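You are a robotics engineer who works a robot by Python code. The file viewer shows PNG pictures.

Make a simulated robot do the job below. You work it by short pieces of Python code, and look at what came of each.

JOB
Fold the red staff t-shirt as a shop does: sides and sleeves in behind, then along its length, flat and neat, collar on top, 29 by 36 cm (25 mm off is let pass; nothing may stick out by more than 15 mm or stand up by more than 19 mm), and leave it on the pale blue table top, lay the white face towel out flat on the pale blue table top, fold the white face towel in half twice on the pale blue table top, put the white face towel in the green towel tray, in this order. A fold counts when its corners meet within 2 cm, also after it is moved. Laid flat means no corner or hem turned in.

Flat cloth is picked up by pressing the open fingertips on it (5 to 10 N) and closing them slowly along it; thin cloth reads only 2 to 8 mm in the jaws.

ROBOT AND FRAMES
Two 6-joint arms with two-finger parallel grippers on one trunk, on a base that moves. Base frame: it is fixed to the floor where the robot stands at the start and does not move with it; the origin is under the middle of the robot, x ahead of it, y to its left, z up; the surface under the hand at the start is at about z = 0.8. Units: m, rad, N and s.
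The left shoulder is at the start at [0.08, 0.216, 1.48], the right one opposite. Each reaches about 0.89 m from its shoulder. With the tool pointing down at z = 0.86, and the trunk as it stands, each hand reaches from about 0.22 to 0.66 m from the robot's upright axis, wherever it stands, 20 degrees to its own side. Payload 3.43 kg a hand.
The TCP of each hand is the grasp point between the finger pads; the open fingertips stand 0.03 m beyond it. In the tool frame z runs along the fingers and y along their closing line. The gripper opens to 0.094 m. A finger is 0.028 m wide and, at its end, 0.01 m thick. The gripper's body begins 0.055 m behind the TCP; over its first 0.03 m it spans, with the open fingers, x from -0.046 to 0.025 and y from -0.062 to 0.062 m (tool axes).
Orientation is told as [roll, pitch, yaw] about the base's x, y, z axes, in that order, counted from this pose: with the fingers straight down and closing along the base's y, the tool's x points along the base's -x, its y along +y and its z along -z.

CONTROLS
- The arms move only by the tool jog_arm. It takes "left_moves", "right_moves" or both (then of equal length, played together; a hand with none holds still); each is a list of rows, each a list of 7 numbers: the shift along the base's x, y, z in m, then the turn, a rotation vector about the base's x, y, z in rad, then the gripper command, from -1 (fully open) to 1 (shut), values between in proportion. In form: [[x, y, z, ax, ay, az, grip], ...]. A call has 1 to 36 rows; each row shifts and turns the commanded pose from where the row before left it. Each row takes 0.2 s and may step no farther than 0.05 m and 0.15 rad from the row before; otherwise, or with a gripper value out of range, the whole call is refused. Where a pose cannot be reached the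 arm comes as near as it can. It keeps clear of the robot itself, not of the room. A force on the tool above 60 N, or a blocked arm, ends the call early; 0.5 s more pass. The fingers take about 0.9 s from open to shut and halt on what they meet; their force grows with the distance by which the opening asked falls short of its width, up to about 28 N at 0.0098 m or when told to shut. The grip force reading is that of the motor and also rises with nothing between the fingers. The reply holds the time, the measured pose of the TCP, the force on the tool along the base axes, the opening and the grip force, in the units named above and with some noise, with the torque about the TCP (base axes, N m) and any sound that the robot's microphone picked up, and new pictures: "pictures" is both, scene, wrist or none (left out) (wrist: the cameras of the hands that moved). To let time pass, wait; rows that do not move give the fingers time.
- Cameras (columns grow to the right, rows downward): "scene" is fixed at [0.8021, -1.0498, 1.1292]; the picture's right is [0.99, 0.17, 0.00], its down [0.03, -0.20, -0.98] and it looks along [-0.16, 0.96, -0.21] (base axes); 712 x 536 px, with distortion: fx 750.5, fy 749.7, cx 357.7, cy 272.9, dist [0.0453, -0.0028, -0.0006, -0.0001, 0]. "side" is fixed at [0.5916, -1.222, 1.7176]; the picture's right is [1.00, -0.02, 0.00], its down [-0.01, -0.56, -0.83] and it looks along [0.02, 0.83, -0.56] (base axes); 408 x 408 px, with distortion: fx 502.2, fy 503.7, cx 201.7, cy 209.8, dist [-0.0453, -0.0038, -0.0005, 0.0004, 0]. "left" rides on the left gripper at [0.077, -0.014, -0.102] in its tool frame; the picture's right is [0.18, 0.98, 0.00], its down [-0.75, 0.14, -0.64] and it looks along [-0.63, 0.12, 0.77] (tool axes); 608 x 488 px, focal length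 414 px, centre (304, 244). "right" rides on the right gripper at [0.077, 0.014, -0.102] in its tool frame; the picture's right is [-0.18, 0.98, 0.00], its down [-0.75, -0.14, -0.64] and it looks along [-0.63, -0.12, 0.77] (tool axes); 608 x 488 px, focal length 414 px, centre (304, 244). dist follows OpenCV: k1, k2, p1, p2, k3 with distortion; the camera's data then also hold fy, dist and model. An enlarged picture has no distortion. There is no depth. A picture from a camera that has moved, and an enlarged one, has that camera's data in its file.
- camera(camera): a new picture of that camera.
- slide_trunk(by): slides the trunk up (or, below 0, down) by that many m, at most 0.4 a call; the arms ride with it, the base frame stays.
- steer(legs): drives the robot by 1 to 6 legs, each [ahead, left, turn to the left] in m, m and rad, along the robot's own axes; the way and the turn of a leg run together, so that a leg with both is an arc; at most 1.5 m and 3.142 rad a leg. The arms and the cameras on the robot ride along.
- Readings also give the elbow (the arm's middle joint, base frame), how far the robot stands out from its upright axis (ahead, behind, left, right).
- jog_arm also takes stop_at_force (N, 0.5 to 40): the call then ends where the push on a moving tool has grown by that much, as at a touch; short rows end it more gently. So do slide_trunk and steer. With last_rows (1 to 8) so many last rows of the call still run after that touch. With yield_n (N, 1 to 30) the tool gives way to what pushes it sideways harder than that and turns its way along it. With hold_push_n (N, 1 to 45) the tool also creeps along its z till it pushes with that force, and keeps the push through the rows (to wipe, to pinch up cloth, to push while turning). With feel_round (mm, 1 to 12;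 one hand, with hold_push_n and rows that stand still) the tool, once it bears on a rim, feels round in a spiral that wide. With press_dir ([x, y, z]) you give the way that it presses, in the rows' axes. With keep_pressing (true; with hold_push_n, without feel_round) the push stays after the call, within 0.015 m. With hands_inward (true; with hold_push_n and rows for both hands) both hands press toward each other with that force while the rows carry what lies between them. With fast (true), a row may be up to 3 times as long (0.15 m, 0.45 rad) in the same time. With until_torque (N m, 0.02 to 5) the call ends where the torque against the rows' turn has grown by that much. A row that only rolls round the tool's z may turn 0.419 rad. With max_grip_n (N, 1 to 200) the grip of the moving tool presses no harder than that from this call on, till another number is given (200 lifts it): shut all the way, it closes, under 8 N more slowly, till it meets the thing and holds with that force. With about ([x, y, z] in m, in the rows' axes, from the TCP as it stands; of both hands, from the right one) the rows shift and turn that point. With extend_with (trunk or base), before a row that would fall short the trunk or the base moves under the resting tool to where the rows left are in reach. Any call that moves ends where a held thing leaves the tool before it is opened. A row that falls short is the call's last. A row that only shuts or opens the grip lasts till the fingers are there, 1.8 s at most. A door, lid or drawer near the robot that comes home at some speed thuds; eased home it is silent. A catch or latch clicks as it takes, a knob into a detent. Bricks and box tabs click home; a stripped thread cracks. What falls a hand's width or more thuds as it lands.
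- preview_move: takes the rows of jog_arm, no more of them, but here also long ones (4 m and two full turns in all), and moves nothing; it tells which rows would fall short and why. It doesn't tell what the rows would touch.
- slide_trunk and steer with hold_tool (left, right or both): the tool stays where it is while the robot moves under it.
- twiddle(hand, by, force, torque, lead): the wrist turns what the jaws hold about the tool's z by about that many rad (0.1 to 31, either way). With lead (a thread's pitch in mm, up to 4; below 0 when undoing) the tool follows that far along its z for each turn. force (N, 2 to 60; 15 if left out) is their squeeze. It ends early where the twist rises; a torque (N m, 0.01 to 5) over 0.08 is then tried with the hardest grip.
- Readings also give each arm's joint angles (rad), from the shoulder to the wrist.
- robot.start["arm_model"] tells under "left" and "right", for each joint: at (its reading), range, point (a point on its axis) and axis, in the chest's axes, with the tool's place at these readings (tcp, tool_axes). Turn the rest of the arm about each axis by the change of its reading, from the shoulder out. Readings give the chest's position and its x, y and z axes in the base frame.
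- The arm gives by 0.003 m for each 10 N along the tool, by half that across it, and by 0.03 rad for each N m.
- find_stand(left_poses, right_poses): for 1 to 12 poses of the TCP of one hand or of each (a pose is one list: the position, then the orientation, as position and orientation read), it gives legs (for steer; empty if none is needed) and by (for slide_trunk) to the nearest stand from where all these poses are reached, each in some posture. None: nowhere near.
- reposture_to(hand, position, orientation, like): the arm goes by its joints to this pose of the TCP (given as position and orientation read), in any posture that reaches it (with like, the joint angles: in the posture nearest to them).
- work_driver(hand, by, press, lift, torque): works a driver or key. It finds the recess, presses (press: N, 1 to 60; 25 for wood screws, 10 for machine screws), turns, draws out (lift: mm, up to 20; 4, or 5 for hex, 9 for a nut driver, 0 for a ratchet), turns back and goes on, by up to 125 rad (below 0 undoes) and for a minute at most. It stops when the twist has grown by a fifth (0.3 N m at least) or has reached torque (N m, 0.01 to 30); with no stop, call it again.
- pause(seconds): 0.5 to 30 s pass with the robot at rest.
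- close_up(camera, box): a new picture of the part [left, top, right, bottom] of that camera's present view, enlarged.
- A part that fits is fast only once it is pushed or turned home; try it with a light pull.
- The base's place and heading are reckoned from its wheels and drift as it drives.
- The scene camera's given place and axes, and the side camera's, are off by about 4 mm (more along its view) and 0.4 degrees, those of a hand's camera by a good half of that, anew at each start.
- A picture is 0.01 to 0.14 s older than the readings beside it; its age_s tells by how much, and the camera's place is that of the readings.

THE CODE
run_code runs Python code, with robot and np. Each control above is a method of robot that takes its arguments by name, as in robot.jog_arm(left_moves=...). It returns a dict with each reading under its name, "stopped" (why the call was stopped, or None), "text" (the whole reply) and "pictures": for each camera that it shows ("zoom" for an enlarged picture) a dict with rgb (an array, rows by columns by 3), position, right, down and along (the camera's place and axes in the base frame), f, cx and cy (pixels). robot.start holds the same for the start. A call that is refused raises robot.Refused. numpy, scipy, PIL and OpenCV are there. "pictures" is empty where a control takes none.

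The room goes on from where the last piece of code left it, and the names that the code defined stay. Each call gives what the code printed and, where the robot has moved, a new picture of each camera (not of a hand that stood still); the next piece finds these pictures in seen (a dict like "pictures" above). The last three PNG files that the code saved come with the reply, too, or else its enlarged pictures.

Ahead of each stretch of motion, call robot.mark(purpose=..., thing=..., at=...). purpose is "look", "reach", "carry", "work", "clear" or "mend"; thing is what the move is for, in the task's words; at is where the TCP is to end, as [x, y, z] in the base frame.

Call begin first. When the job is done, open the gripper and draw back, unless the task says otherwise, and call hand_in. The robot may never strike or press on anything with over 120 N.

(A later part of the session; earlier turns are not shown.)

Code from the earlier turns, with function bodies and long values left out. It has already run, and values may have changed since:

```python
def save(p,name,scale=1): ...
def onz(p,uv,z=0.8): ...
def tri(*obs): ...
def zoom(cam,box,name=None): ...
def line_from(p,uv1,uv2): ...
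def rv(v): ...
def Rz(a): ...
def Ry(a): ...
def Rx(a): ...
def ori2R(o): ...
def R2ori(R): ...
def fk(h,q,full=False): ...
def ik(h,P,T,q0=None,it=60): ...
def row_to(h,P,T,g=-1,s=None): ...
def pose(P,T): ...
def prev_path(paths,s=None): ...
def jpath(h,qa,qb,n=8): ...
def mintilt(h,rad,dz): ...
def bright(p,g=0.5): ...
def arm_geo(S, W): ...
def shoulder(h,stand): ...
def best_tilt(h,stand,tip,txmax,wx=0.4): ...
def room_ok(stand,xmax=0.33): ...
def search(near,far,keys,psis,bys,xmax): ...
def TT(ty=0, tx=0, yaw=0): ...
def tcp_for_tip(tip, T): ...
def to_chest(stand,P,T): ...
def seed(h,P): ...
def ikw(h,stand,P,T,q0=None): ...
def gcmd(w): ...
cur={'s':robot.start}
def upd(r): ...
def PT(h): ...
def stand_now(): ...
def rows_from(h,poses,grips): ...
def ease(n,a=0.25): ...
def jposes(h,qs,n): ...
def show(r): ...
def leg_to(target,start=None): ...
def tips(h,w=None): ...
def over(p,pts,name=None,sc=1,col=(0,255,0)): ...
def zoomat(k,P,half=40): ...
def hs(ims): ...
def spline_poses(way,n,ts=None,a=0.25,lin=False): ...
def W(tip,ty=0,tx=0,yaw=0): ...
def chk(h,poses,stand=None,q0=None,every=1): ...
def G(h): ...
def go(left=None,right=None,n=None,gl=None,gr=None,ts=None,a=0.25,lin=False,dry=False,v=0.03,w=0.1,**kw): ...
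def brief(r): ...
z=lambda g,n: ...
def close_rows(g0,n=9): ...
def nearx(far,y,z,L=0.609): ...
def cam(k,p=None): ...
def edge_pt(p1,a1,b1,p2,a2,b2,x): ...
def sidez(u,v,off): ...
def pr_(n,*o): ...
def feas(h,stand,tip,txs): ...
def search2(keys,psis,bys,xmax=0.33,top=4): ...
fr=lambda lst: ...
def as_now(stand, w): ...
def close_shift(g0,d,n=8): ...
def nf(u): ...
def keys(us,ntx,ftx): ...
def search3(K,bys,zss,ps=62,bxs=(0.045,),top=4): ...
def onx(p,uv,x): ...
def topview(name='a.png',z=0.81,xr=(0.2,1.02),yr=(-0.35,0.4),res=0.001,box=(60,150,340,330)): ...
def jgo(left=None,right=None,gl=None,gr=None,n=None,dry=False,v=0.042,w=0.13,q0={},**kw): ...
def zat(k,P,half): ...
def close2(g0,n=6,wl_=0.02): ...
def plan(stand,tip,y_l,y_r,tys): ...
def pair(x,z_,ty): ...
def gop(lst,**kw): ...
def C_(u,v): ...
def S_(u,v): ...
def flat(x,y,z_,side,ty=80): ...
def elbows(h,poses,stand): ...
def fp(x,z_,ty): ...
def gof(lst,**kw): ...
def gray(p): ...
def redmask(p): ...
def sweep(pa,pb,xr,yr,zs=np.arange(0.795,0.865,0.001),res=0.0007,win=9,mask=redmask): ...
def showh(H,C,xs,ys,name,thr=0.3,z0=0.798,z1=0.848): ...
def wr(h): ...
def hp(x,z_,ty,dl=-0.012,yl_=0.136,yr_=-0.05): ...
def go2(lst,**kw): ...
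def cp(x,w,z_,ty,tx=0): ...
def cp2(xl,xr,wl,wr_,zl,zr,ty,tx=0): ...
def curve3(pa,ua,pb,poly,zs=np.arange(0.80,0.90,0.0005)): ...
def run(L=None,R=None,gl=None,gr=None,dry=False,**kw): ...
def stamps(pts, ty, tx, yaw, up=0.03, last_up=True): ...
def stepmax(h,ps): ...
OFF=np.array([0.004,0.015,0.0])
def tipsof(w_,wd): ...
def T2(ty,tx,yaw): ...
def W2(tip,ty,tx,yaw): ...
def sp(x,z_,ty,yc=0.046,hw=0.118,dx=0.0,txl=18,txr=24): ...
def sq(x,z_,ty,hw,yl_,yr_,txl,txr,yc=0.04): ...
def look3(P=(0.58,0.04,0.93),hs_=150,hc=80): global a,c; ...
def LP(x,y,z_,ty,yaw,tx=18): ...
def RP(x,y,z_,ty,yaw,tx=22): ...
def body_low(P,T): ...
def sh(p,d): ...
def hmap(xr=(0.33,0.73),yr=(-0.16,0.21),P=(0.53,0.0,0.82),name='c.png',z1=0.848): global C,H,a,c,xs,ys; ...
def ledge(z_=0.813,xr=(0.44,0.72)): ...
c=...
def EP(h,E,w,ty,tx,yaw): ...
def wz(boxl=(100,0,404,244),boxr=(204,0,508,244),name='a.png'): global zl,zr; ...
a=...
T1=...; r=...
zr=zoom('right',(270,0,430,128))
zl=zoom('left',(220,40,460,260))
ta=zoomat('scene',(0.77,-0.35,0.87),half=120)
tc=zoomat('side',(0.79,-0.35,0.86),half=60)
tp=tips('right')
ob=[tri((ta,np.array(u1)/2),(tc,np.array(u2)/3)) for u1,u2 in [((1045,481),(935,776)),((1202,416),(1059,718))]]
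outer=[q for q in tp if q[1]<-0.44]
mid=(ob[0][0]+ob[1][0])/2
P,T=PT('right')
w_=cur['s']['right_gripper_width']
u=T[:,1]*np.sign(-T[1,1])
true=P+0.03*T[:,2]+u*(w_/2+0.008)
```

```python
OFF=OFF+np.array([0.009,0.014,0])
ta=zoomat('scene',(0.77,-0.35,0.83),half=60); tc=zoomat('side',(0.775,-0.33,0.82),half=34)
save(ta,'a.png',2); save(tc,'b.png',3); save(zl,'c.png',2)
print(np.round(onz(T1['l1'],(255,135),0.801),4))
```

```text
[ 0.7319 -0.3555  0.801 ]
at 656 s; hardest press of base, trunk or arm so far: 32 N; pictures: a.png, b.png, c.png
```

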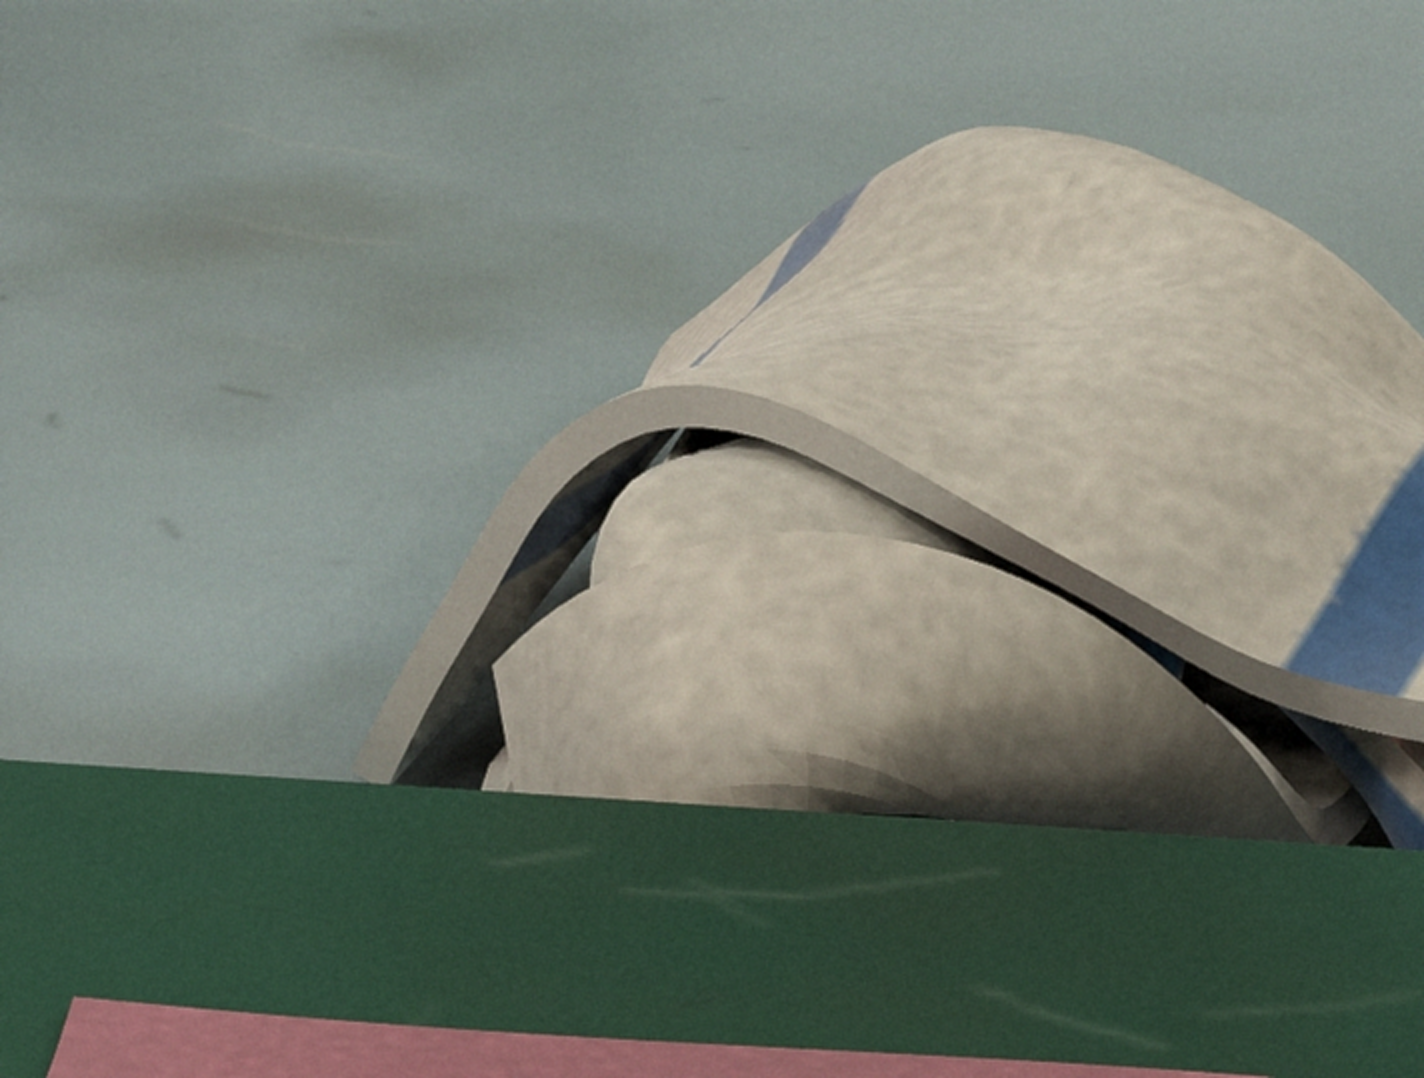

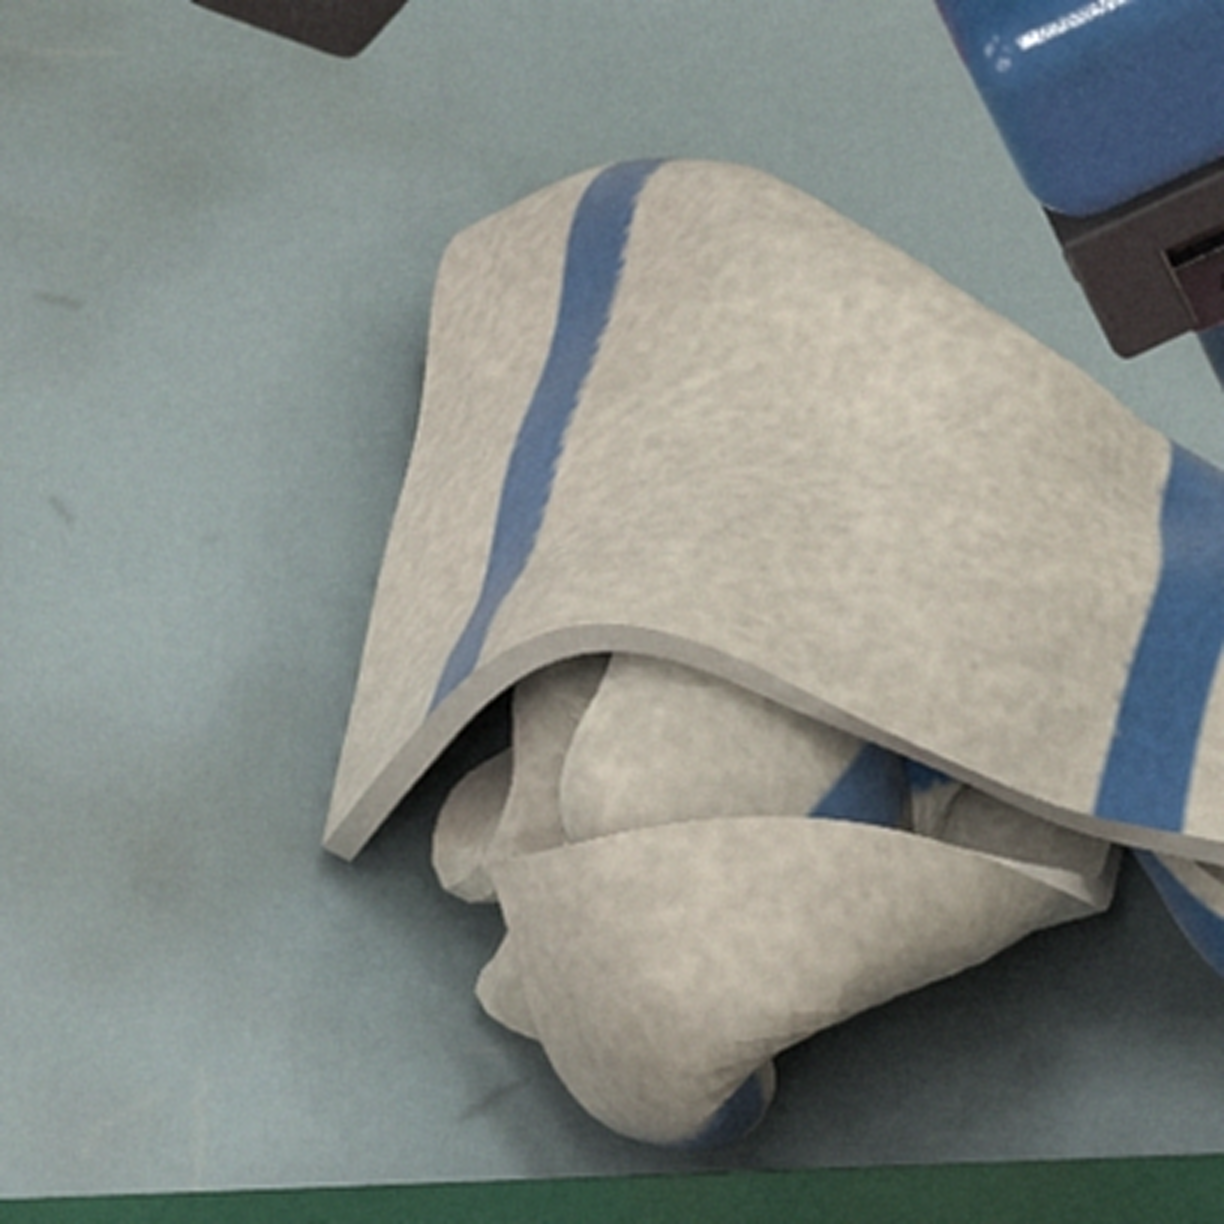

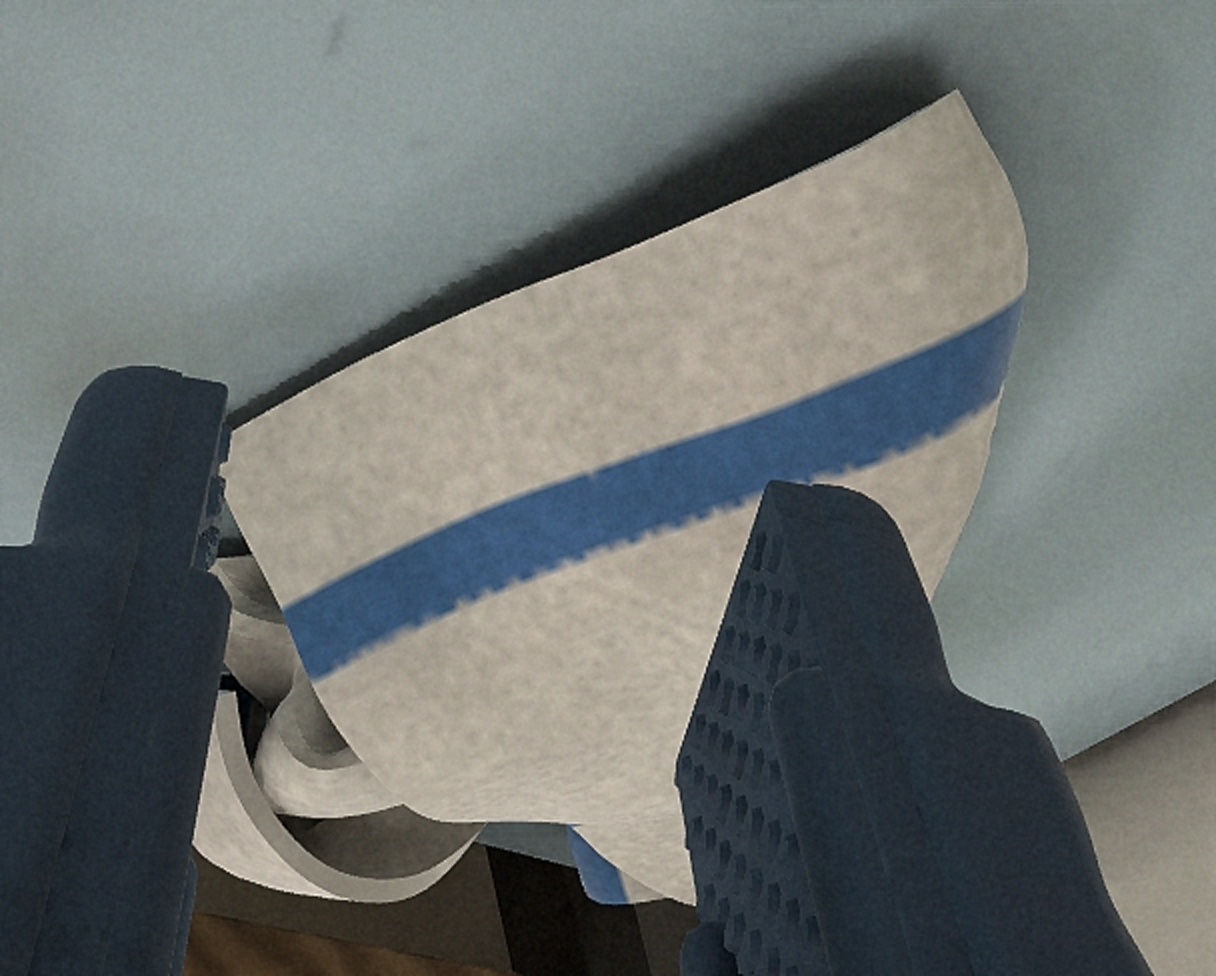

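```python
zl=T1['zl']
def t3(nm,*obs):
    X,e=tri(*obs); print(nm,X.round(4),np.round(e,1)); return X
t3('A top',(tc,np.array((323,846))/3),(ta,np.array((355,775))/2),(zl,np.array((214,440))/2))
t3('stripe lo',(tc,np.array((428,716))/3),(zl,np.array((285,609))/2))
t3('stripe hi',(tc,np.array((478,668))/3),(zl,np.array((314,680))/2))
t3('hem end',(tc,np.array((441,252))/3),(zl,np.array((958,91))/2))
t3('stripe end',(tc,np.array((615,165))/3),(zl,np.array((1024,296))/2))
t3('corner C/D',(tc,np.array((490,860))/3),(ta,np.array((492,663))/2))
t3('arch top',(tc,np.array((612,625))/3),(ta,np.array((690,385))/2))
print(onz(tc,np.array((433,860))/3,0.806).round(3))
print(curve3(zl,np.array([(300,392),(400,342),(500,298),(650,240)])/2,tc,np.array([(323,846),(350,730),(378,590),(400,500),(420,410),(432,310),(441,252)])/3,zs=np.arange(0.796,0.84,0.0005)))
```

```text
A top [ 0.732  -0.3579  0.804 ] [2.8 2.7 5.5]
stripe lo [ 0.7439 -0.3603  0.8307] [4.3 5.4]
stripe hi [ 0.7497 -0.362   0.8412] [4.6 5.7]
hem end [ 0.7625 -0.2444  0.8077] [5.9 9.7]
stripe end [ 0.7842 -0.2508  0.8282] [1.2 1.9]
corner C/D [ 0.7502 -0.3851  0.8311] [1.3 2.5]
arch top [ 0.7677 -0.3652  0.8539] [0.4 0.8]
[ 0.747 -0.362  0.806]
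[[ 0.7362 -0.3438  0.8015  0.228 ]
 [ 0.7412 -0.3263  0.802   0.5337]
 [ 0.7454 -0.3095  0.804   0.2396]
 [ 0.7518 -0.2866  0.8075  0.6466]]
at 656 s; hardest press of base, trunk or arm so far: 32 N; pictures: none, as the robot has not moved
```

```python
ua=np.array([(492,860),(570,843),(650,828),(730,820),(800,818),(880,826),(950,840),(1030,865)])/3
poly=np.array([(492,663),(540,618),(590,588),(680,548),(800,530),(880,535),(950,550),(1030,580),(1100,620),(1210,705)])/2
print(curve3(tc,ua,ta,poly))
poly2=np.array([(216,690),(220,760),(250,835),(300,880),(370,902),(430,882),(480,832)])/2
print(curve3(tc,ua,zl,poly2))
ua2=np.array([(562,800),(575,740),(605,670)])/3
print(curve3(tc,ua2,ta,np.array([(590,588),(598,530),(625,485),(680,455),(740,440)])/2))
```

```text
[[ 0.7508 -0.3856  0.832   0.6517]
 [ 0.7595 -0.3925  0.8425  0.3151]
 [ 0.7688 -0.3966  0.8495  0.1151]
 [ 0.7785 -0.3987  0.853   0.5262]
 [ 0.7873 -0.3995  0.854   0.4802]
 [ 0.7978 -0.3992  0.852   0.5031]
 [ 0.8074 -0.3977  0.8475  0.4141]
 [ 0.8197 -0.3921  0.8365  0.474 ]]
[[ 0.7503 -0.3883  0.835   0.2998]
 [ 0.759  -0.3948  0.845   0.6849]
 [ 0.7685 -0.398   0.851   0.1026]
 [ 0.7784 -0.3992  0.8535  0.4097]
 [ 0.7873 -0.3995  0.854   0.331 ]
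 [ 0.7978 -0.3992  0.852   0.2305]
 [ 0.8073 -0.3982  0.848   0.213 ]
 [ 0.8196 -0.3926  0.837   0.0693]]
[[ 0.7597 -0.3832  0.8405  0.382 ]
 [ 0.7615 -0.3785  0.8465  0.2783]
 [ 0.767  -0.3663  0.8465  0.3785]]
at 656 s; hardest press of base, trunk or arm so far: 32 N; pictures: none, as the robot has not moved
```

```python
robot.mark(purpose='reach',thing='white face towel',at=[0.79,-0.40,0.865])
r=go(right=[W((0.797,-0.405,0.880),8,0,0)],left=[W((0.63,-0.20,0.93),28,-12,-70)],gr=gcmd(0.02),v=0.02); brief(r)
if r:
    T1['r2']=wr('right'); zr=zoom('right',(180,0,440,208)); T1['zr2']=zr; save(zr,'a.png',2)
    ta=zoomat('scene',(0.785,-0.38,0.85),half=60); tc=zoomat('side',(0.785,-0.38,0.84),half=34)
    over(tc,tips('right'),'b.png',3)
```

```text
t 657.9 stopped None chest [0.0889, -0.2167, 1.2899]
  left tip [ 0.6301 -0.1999  0.9297] ori [0.387, -0.36, -1.243] F [1.4, -1.4, 0.1] w 0.0397 gf 0.0
  right tip [ 0.7975 -0.4053  0.8798] ori [-0.004, -0.147, -0.003] F [0.8, -1.1, -0.9] w 0.0205 gf 0.0
at 658 s; hardest press of base, trunk or arm so far: 32 N; pictures: scene, right, left, side, a.png, b.png
```

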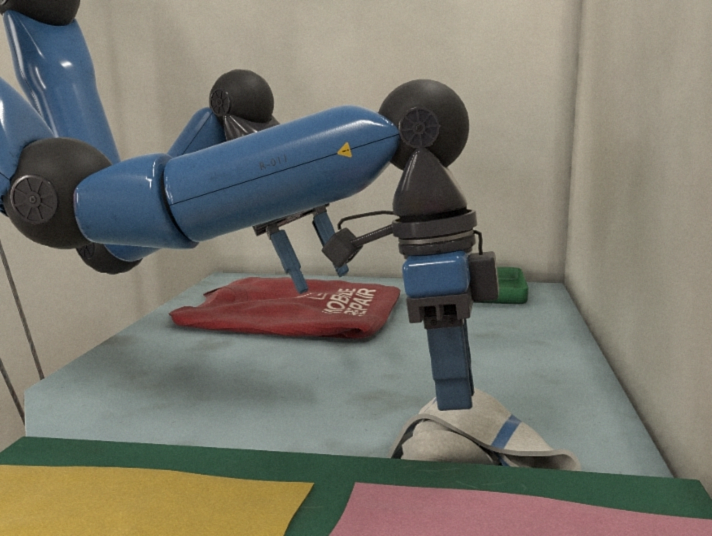

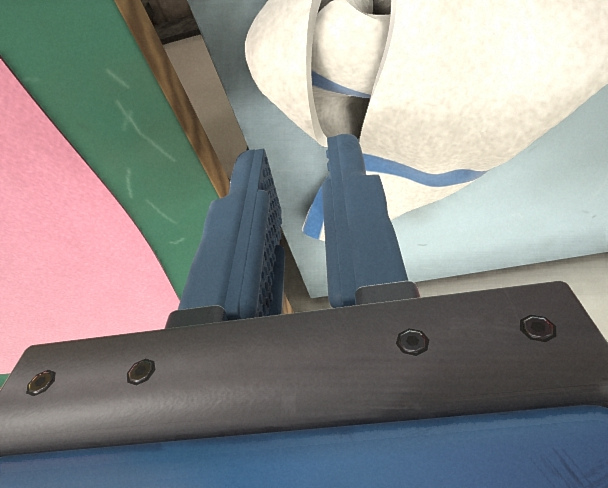

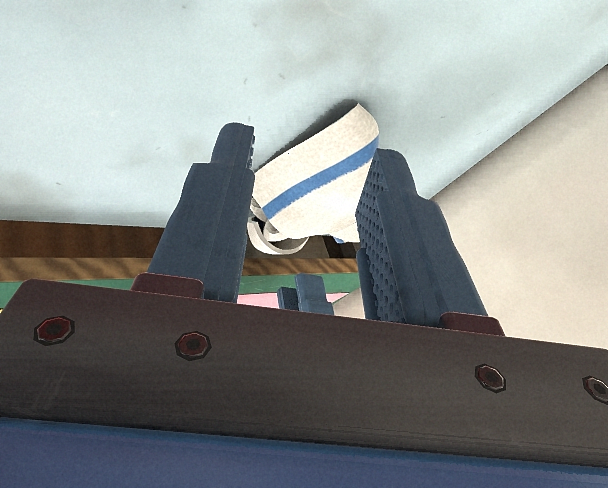

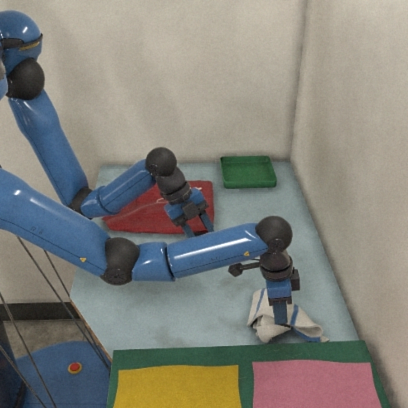

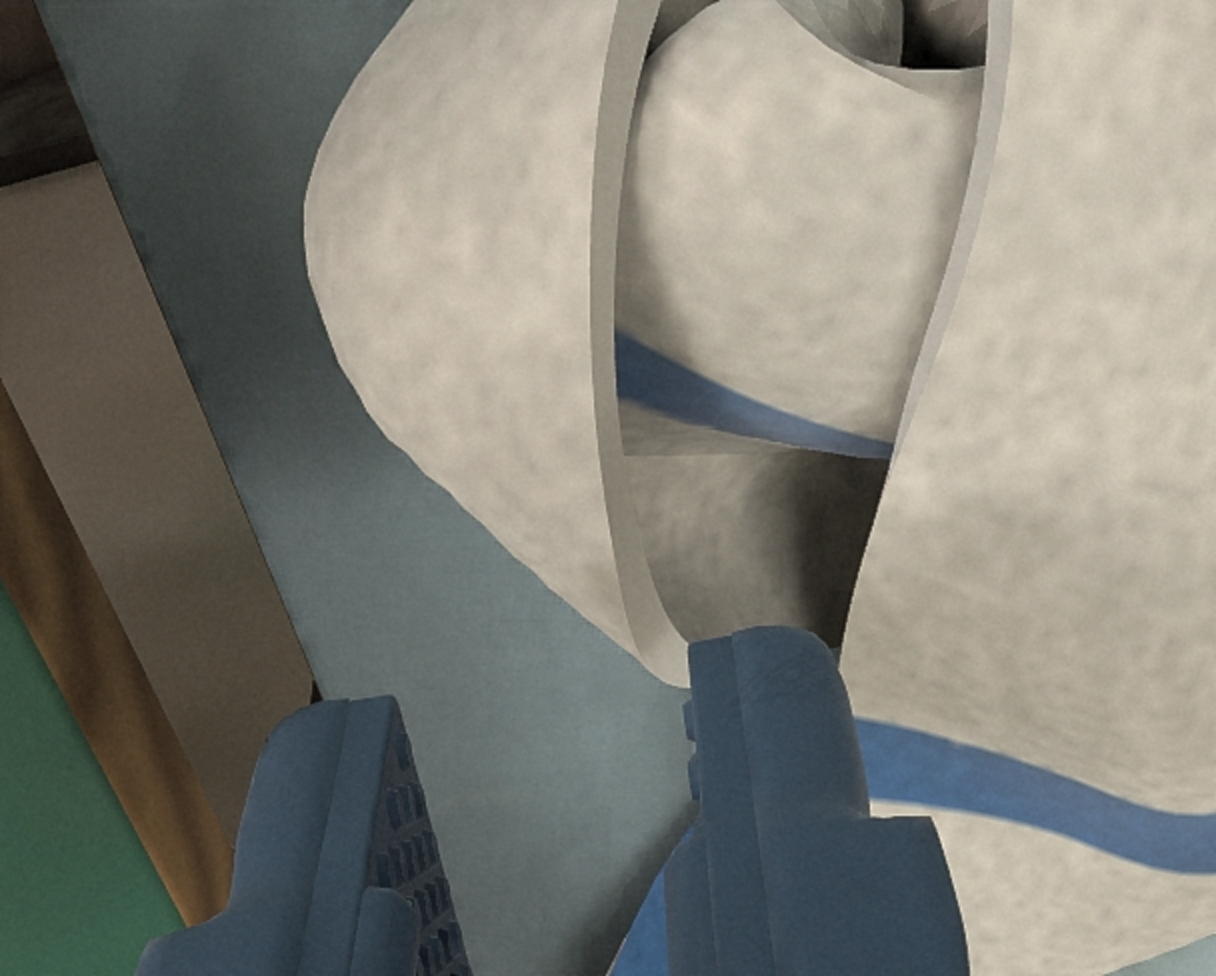

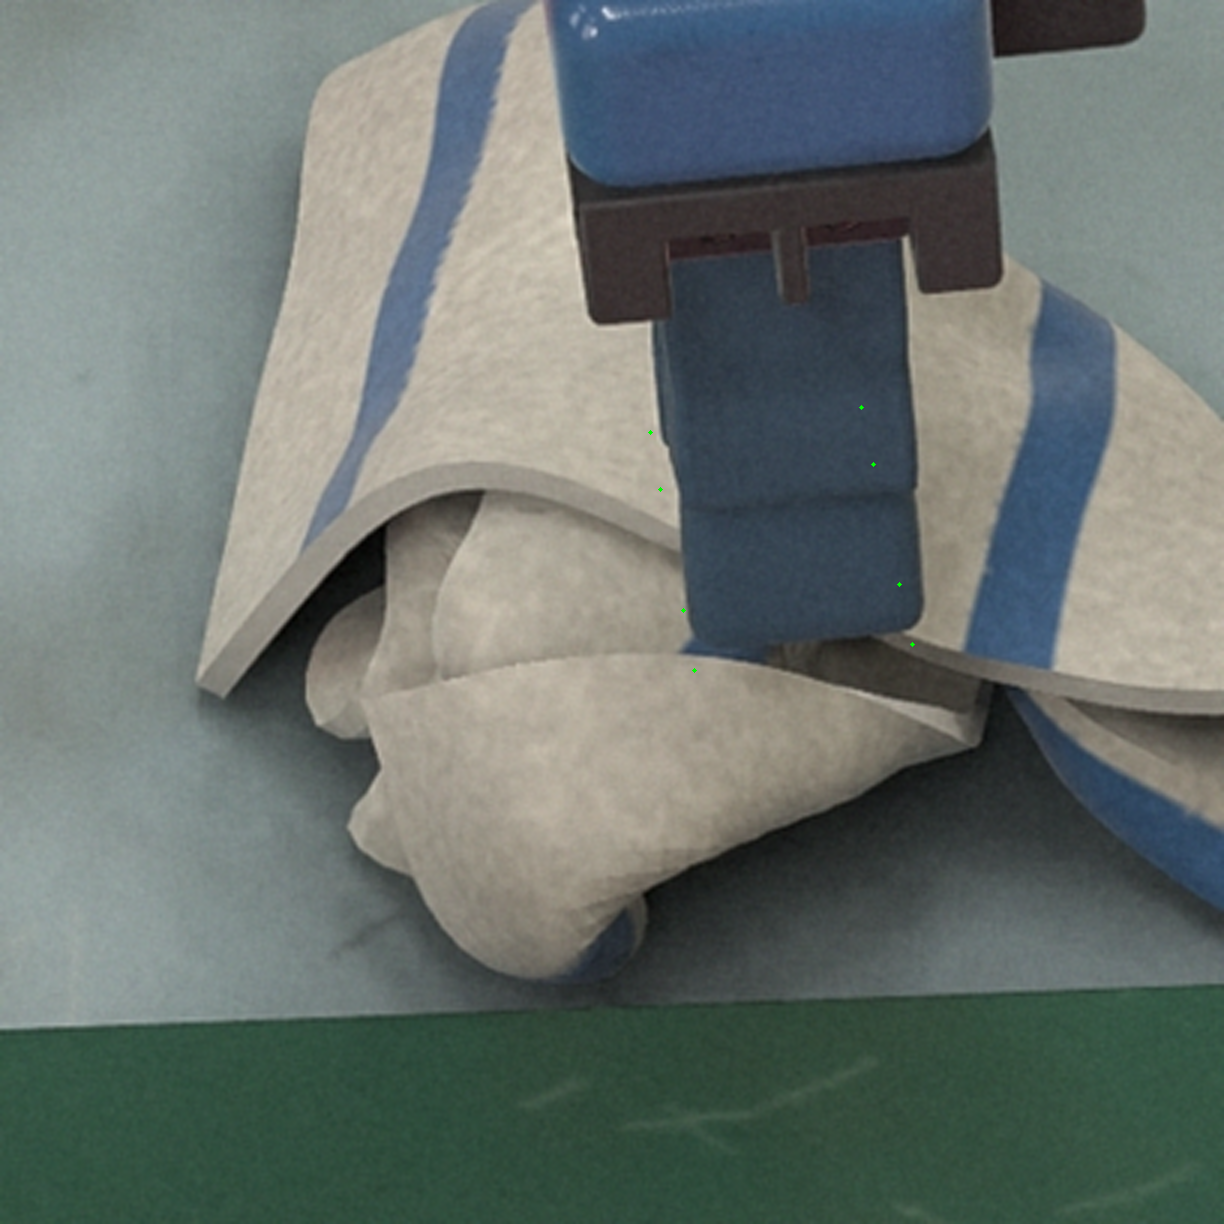

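```python
zr2=T1['zr2']
ones=lambda p: np.ones(np.asarray(p['rgb']).shape[:2],np.float32)
tcs=cam('side',zoom('side',(235,290,303,358)))
H,C,xs,ys=sweep(zr2,tc,(0.74,0.84),(-0.45,-0.35),zs=np.arange(0.80,0.865,0.0005),res=0.00015,win=18,mask=ones)
im=showh(H,C,xs,ys,None,thr=0.25,z0=0.80,z1=0.86)
for x in np.arange(0.75,0.835,0.01):
    print('%.2f'%x,' '.join('%3d'%round((H[int((xs[0]-x)/0.00015),int((ys[0]-y)/0.00015)]-0.798)*1000) if C[int((xs[0]-x)/0.00015),int((ys[0]-y)/0.00015)]>0.25 else '  .' for y in np.arange(-0.36,-0.445,-0.005)))
print('    ',' '.join('%3d'%round(-y*1000) for y in np.arange(-0.36,-0.445,-0.005)))
save(im,'a.png')
ua=np.array([(612,50),(598,150),(590,260),(594,400),(605,520),(630,640)])/2
print(curve3(zr2,ua,tc,np.array([(360,700),(440,682),(520,664),(600,654),(670,652),(750,660),(820,678),(900,705),(965,740)])/3))
```

```text
0.75   .   .   .   .  63   .   .  53  55  58  49  50  51   .   .  34  34   .
0.76  59  42  43  44   .  32   .   .   .   .  19  19  19   .   .  34  49   4
0.77  16   .  56  63   .  39   .  66   .   .  33   .   .   .   .   .  35   3
0.78   .   .   .  55   .  30   .   .  57  57   .  21  38   .   .   .  18  47
0.79   .   .   .   .  39   .   8   .  57   .  28  38  38  20   2  33  18  47
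0.80   .   .   .  24   .  38  11  12   .   .  37  37   .   3   2  33  33  46
0.81   .   .   .  24  29   .  51   .  46  36  36   .   2   2  32  32   .  46
0.82   .   .   .  59  23   .   .   .  35   .   .   .   .   .   .   .   .  48
0.83   .   .  35  34  49  49   .   .   .   .   .   .   .  26  26   .   .   .
     360 365 370 375 380 385 390 395 400 405 410 415 420 425 430 435 440 445
[[ 0.7563 -0.3942  0.8435  0.1342]
 [ 0.7616 -0.3963  0.8475  0.0956]
 [ 0.7679 -0.3982  0.8515  0.2106]
 [ 0.7773 -0.3998  0.855   0.3446]
 [ 0.7873 -0.4007  0.856   0.1928]
 [ 0.8012 -0.4008  0.853   0.3192]]
at 658 s; hardest press of base, trunk or arm so far: 32 N; pictures: a.png
```

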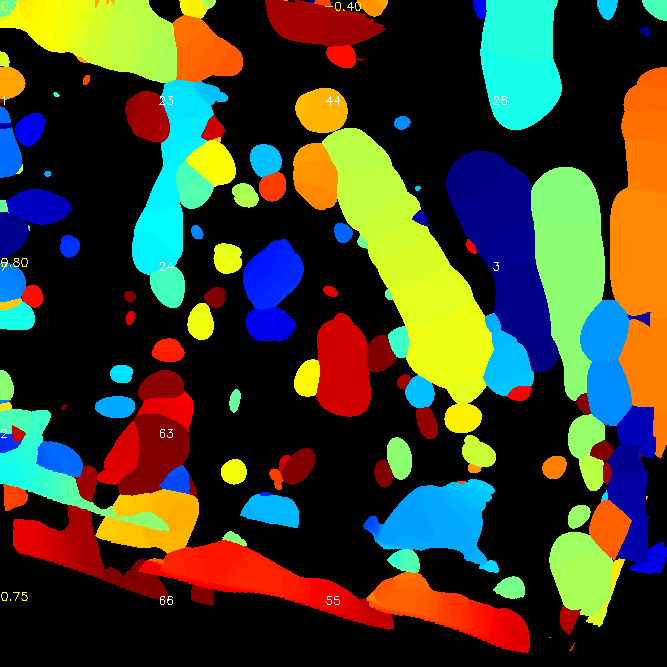

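```python
Rs=[W((0.796,y,z_),8,tx,0) for y,z_,tx in [(-0.402,0.875,-7),(-0.399,0.868,-14),(-0.399,0.859,-19),(-0.4015,0.851,-20),(-0.404,0.843,-20),(-0.406,0.837,-20),(-0.406,0.837,-20),(-0.406,0.8375,-20),(-0.406,0.838,-20),(-0.406,0.838,-20),(-0.406,0.838,-20)]]
gs=[gcmd(0.022)]*6+[gcmd(0.016),gcmd(0.01),1,1,1]
r=run(None,Rs,gr=gs); brief(r)
if r:
    zr=zoom('right',(180,20,440,228)); save(zr,'a.png',2)
    ta=zoomat('scene',(0.785,-0.38,0.85),half=60); save(ta,'b.png',1.5)
```

```text
t 666.0 stopped None chest [0.0888, -0.2167, 1.2899]
  left tip [ 0.6301 -0.1999  0.9297] ori [0.387, -0.36, -1.243] F [1.4, -1.6, -0.2] w 0.0397 gf 0.0
  right tip [ 0.7964 -0.406   0.8379] ori [-0.347, -0.126, 0.047] F [0.1, 1.0, -2.2] w 0.0032 gf 9.5
at 666 s; hardest press of base, trunk or arm so far: 32 N; pictures: scene, right, side, a.png, b.png
```

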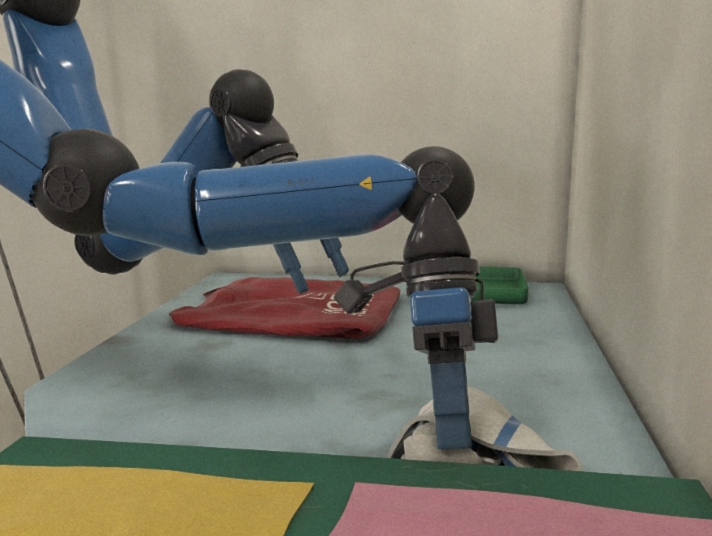

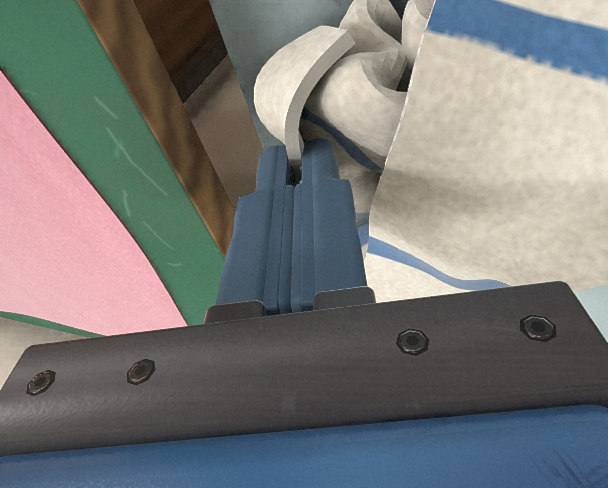

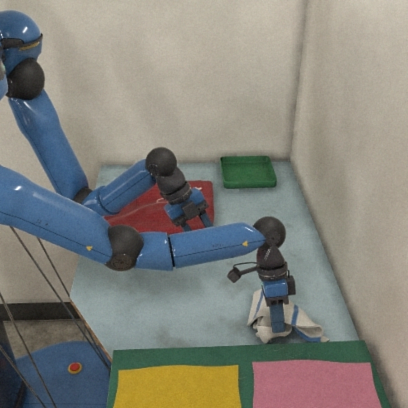

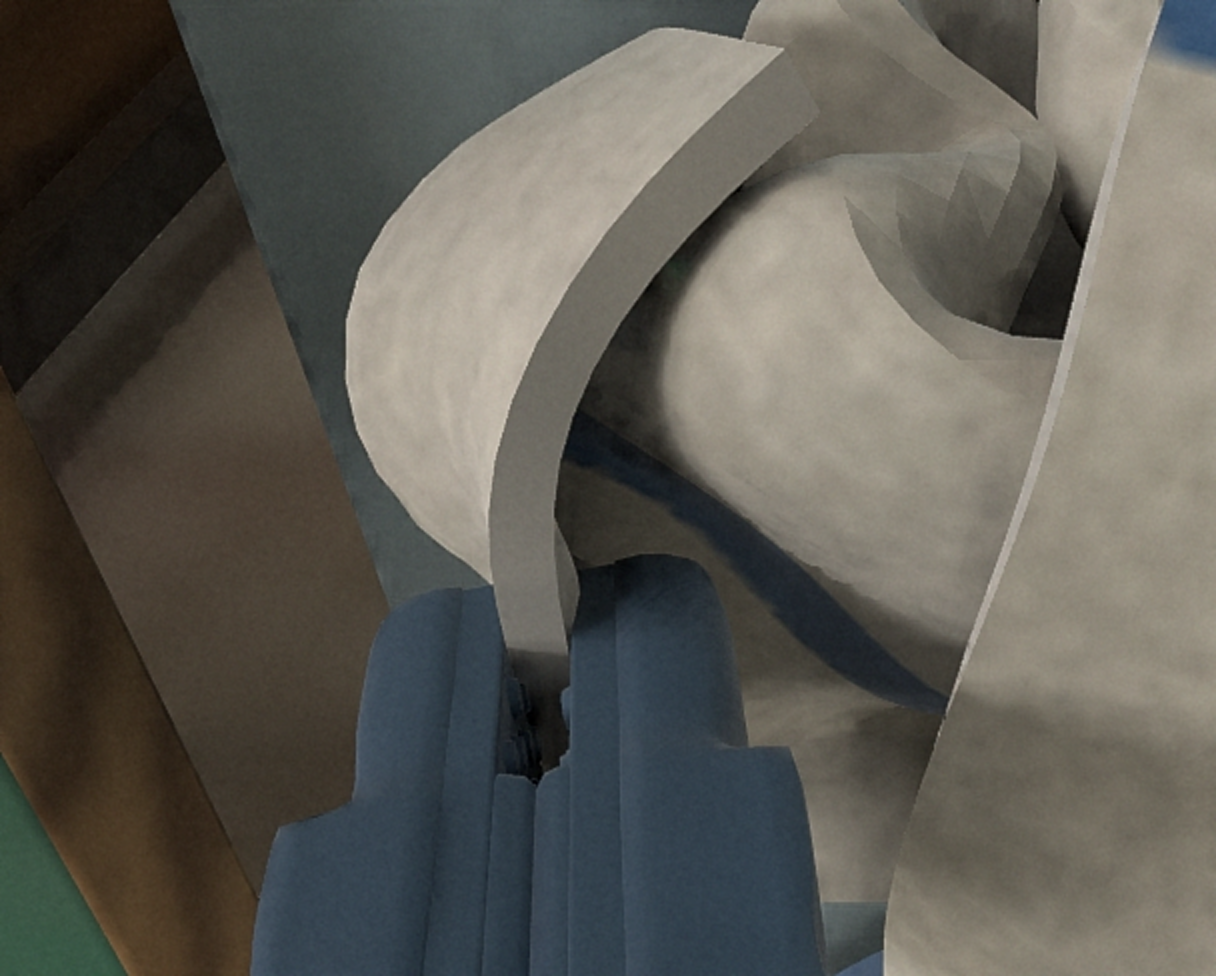

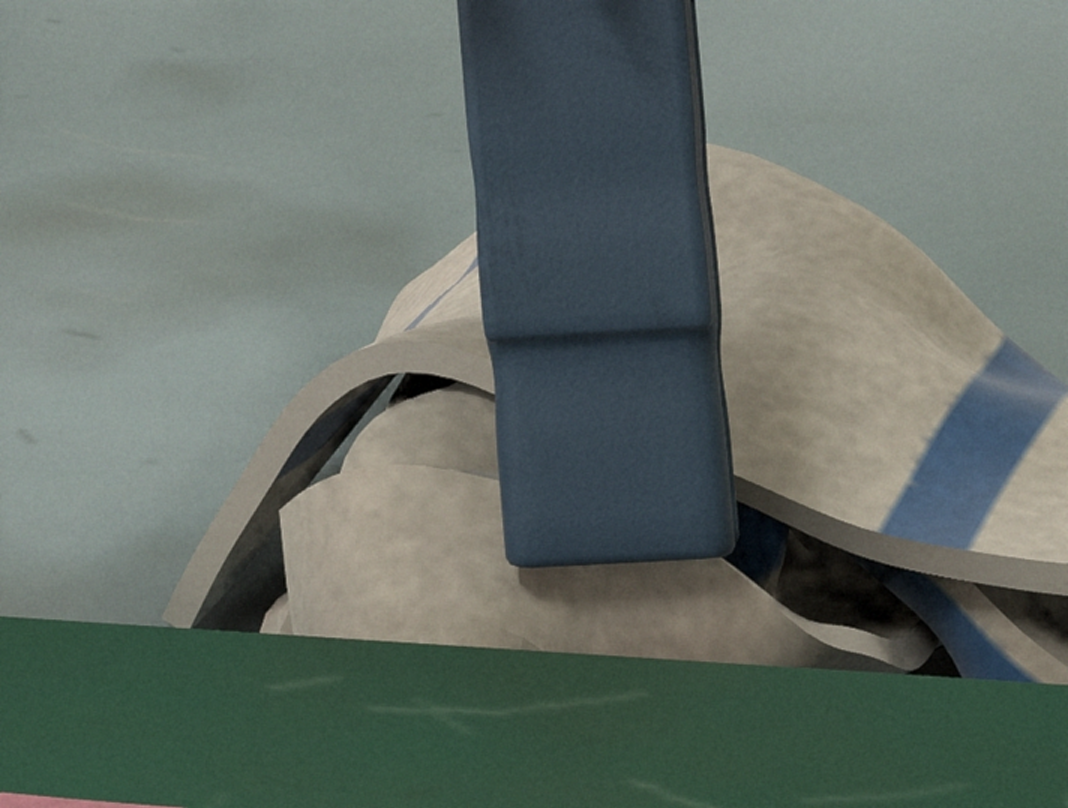

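```python
robot.mark(purpose='work',thing='white face towel',at=[0.67,-0.31,1.23])
Rw=[W2((0.785,-0.385,0.89),14,-12,8),W2((0.745,-0.345,0.965),26,0,40),W2((0.69,-0.32,1.04),42,5,85)]
Lw=[W2((0.60,-0.13,0.925),32,-12,-75),W2((0.57,-0.07,0.905),38,-12,-82),W2((0.55,-0.04,0.88),42,-12,-88)]
r=go(left=Lw,right=Rw,v=0.025,w=0.13); brief(r)
if r:
    r=upd(robot.slide_trunk(by=0.17)); brief(r)
    look3((0.68,-0.29,1.02),265,120)
```

```text
t 671.5 stopped None chest [0.0886, -0.2167, 1.2899]
  left tip [ 0.5497 -0.0401  0.8779] ori [0.745, -0.174, -1.686] F [1.6, -0.4, 0.6] w 0.0397 gf 0.1
  right tip [ 0.69   -0.32    1.0385] ori [-0.731, -0.124, 1.56] F [1.1, 0.0, -4.5] w 0.003 gf 8.5
t 674.5 stopped None chest [0.0887, -0.2167, 1.46]
  left tip [ 0.5499 -0.0404  1.0467] ori [0.745, -0.174, -1.686] F [0.8, 0.4, -1.0] w 0.0397 gf 0.0
  right tip [ 0.6899 -0.3196  1.2079] ori [-0.73, -0.126, 1.56] F [-1.1, -0.2, -5.5] w 0.003 gf 9.0
at 676 s; hardest press of base, trunk or arm so far: 32 N; pictures: scene, right, left, side, a.png, b.png
```

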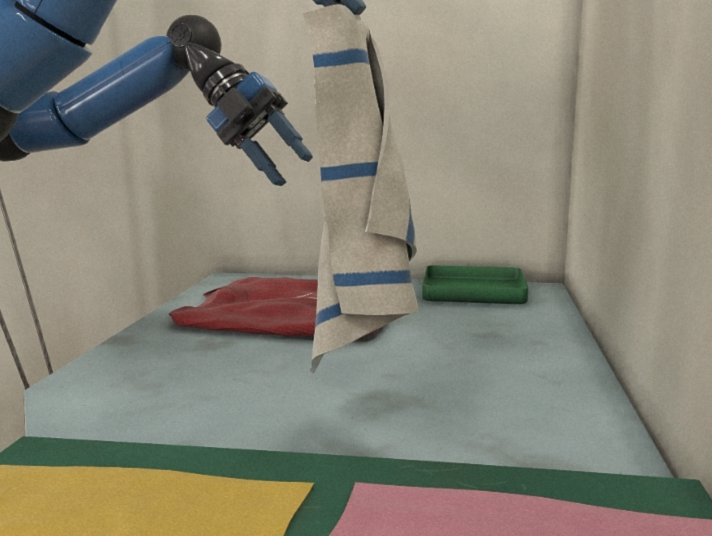

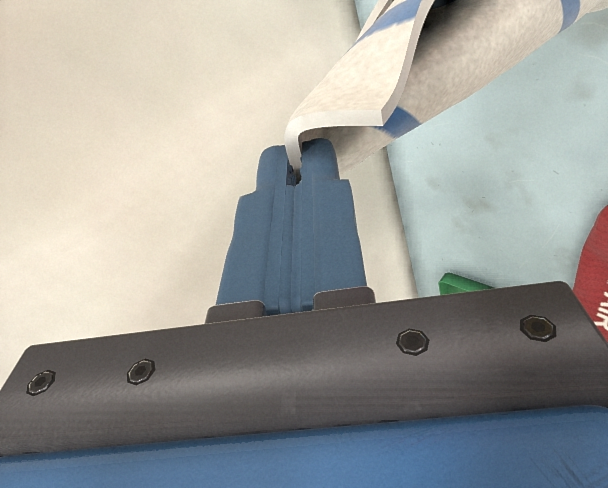

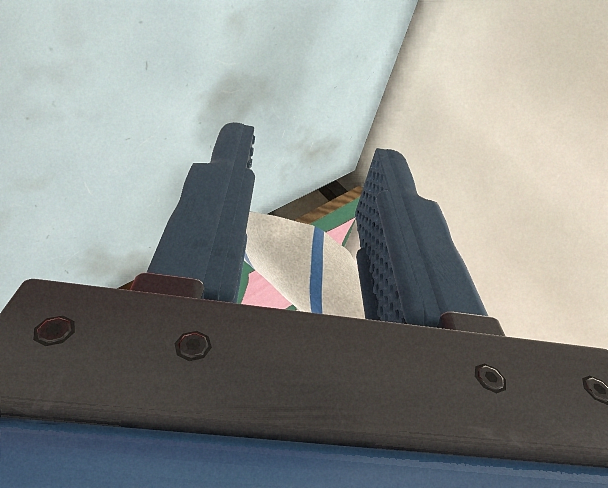

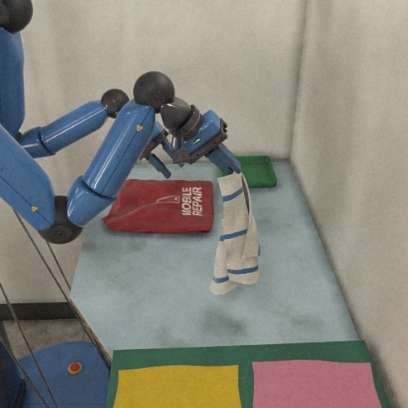

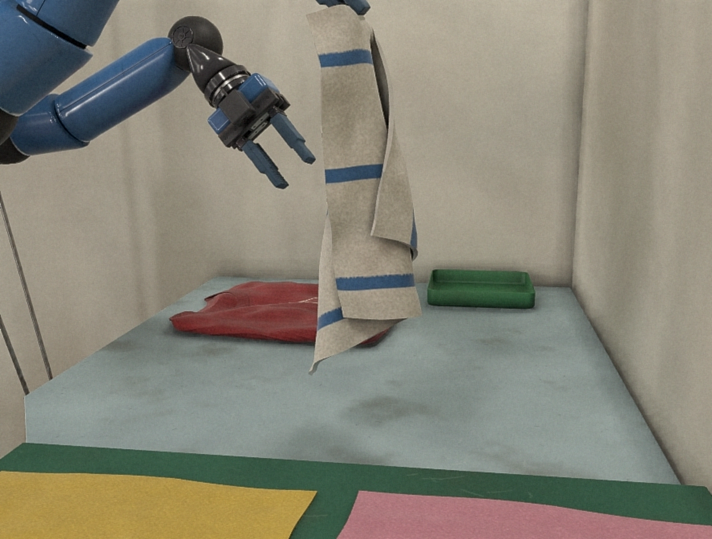

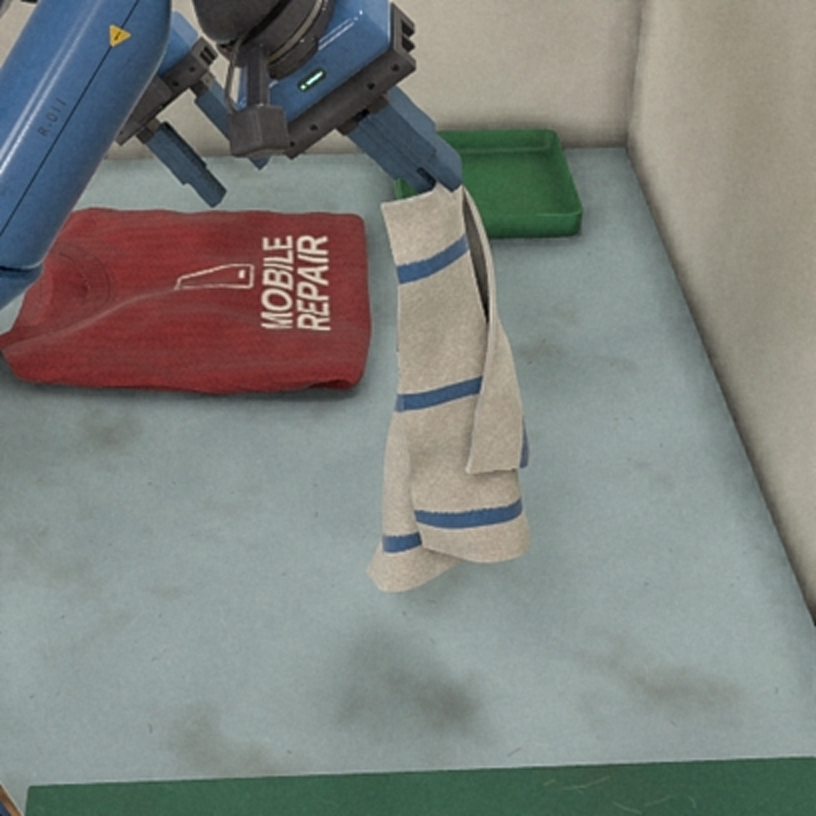

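```python
ta=zoomat('scene',(0.71,-0.33,1.0),half=150); tc=zoomat('side',(0.70,-0.33,1.0),half=65)
save(ta,'a.png',2); save(tc,'b.png',3)
t3('top corner',(a,(307,14)),(c,(191,101.5)))
t3('Q',(a,(372,234)),(c,(233.5,235)))
t3('bottom near',(a,(343,317)),(c,(211.5,272)))
t3('lowest',(a,(312,373)),(c,(184,286)))
t3('stripe1',(a,(320,60)),(c,(199,137)))
t3('stripe2',(a,(326,176)),(c,(198,201)))
t3('stripe3',(a,(337,284)),(c,(207.5,258)))
```

```text
top corner [ 0.6548 -0.3405  1.2104] [1.1 0.8]
Q [ 0.7132 -0.3577  1.022 ] [0.8 0.5]
bottom near [ 0.6862 -0.3405  0.9419] [2.3 1.6]
lowest [ 0.6486 -0.295   0.8714] [6.  4.2]
stripe1 [ 0.6665 -0.3536  1.1703] [1.7 1.2]
stripe2 [ 0.6686 -0.3476  1.0708] [2.6 1.8]
stripe3 [ 0.6807 -0.3474  0.974 ] [0.7 0.5]
at 680 s; hardest press of base, trunk or arm so far: 32 N; pictures: a.png, b.png
```

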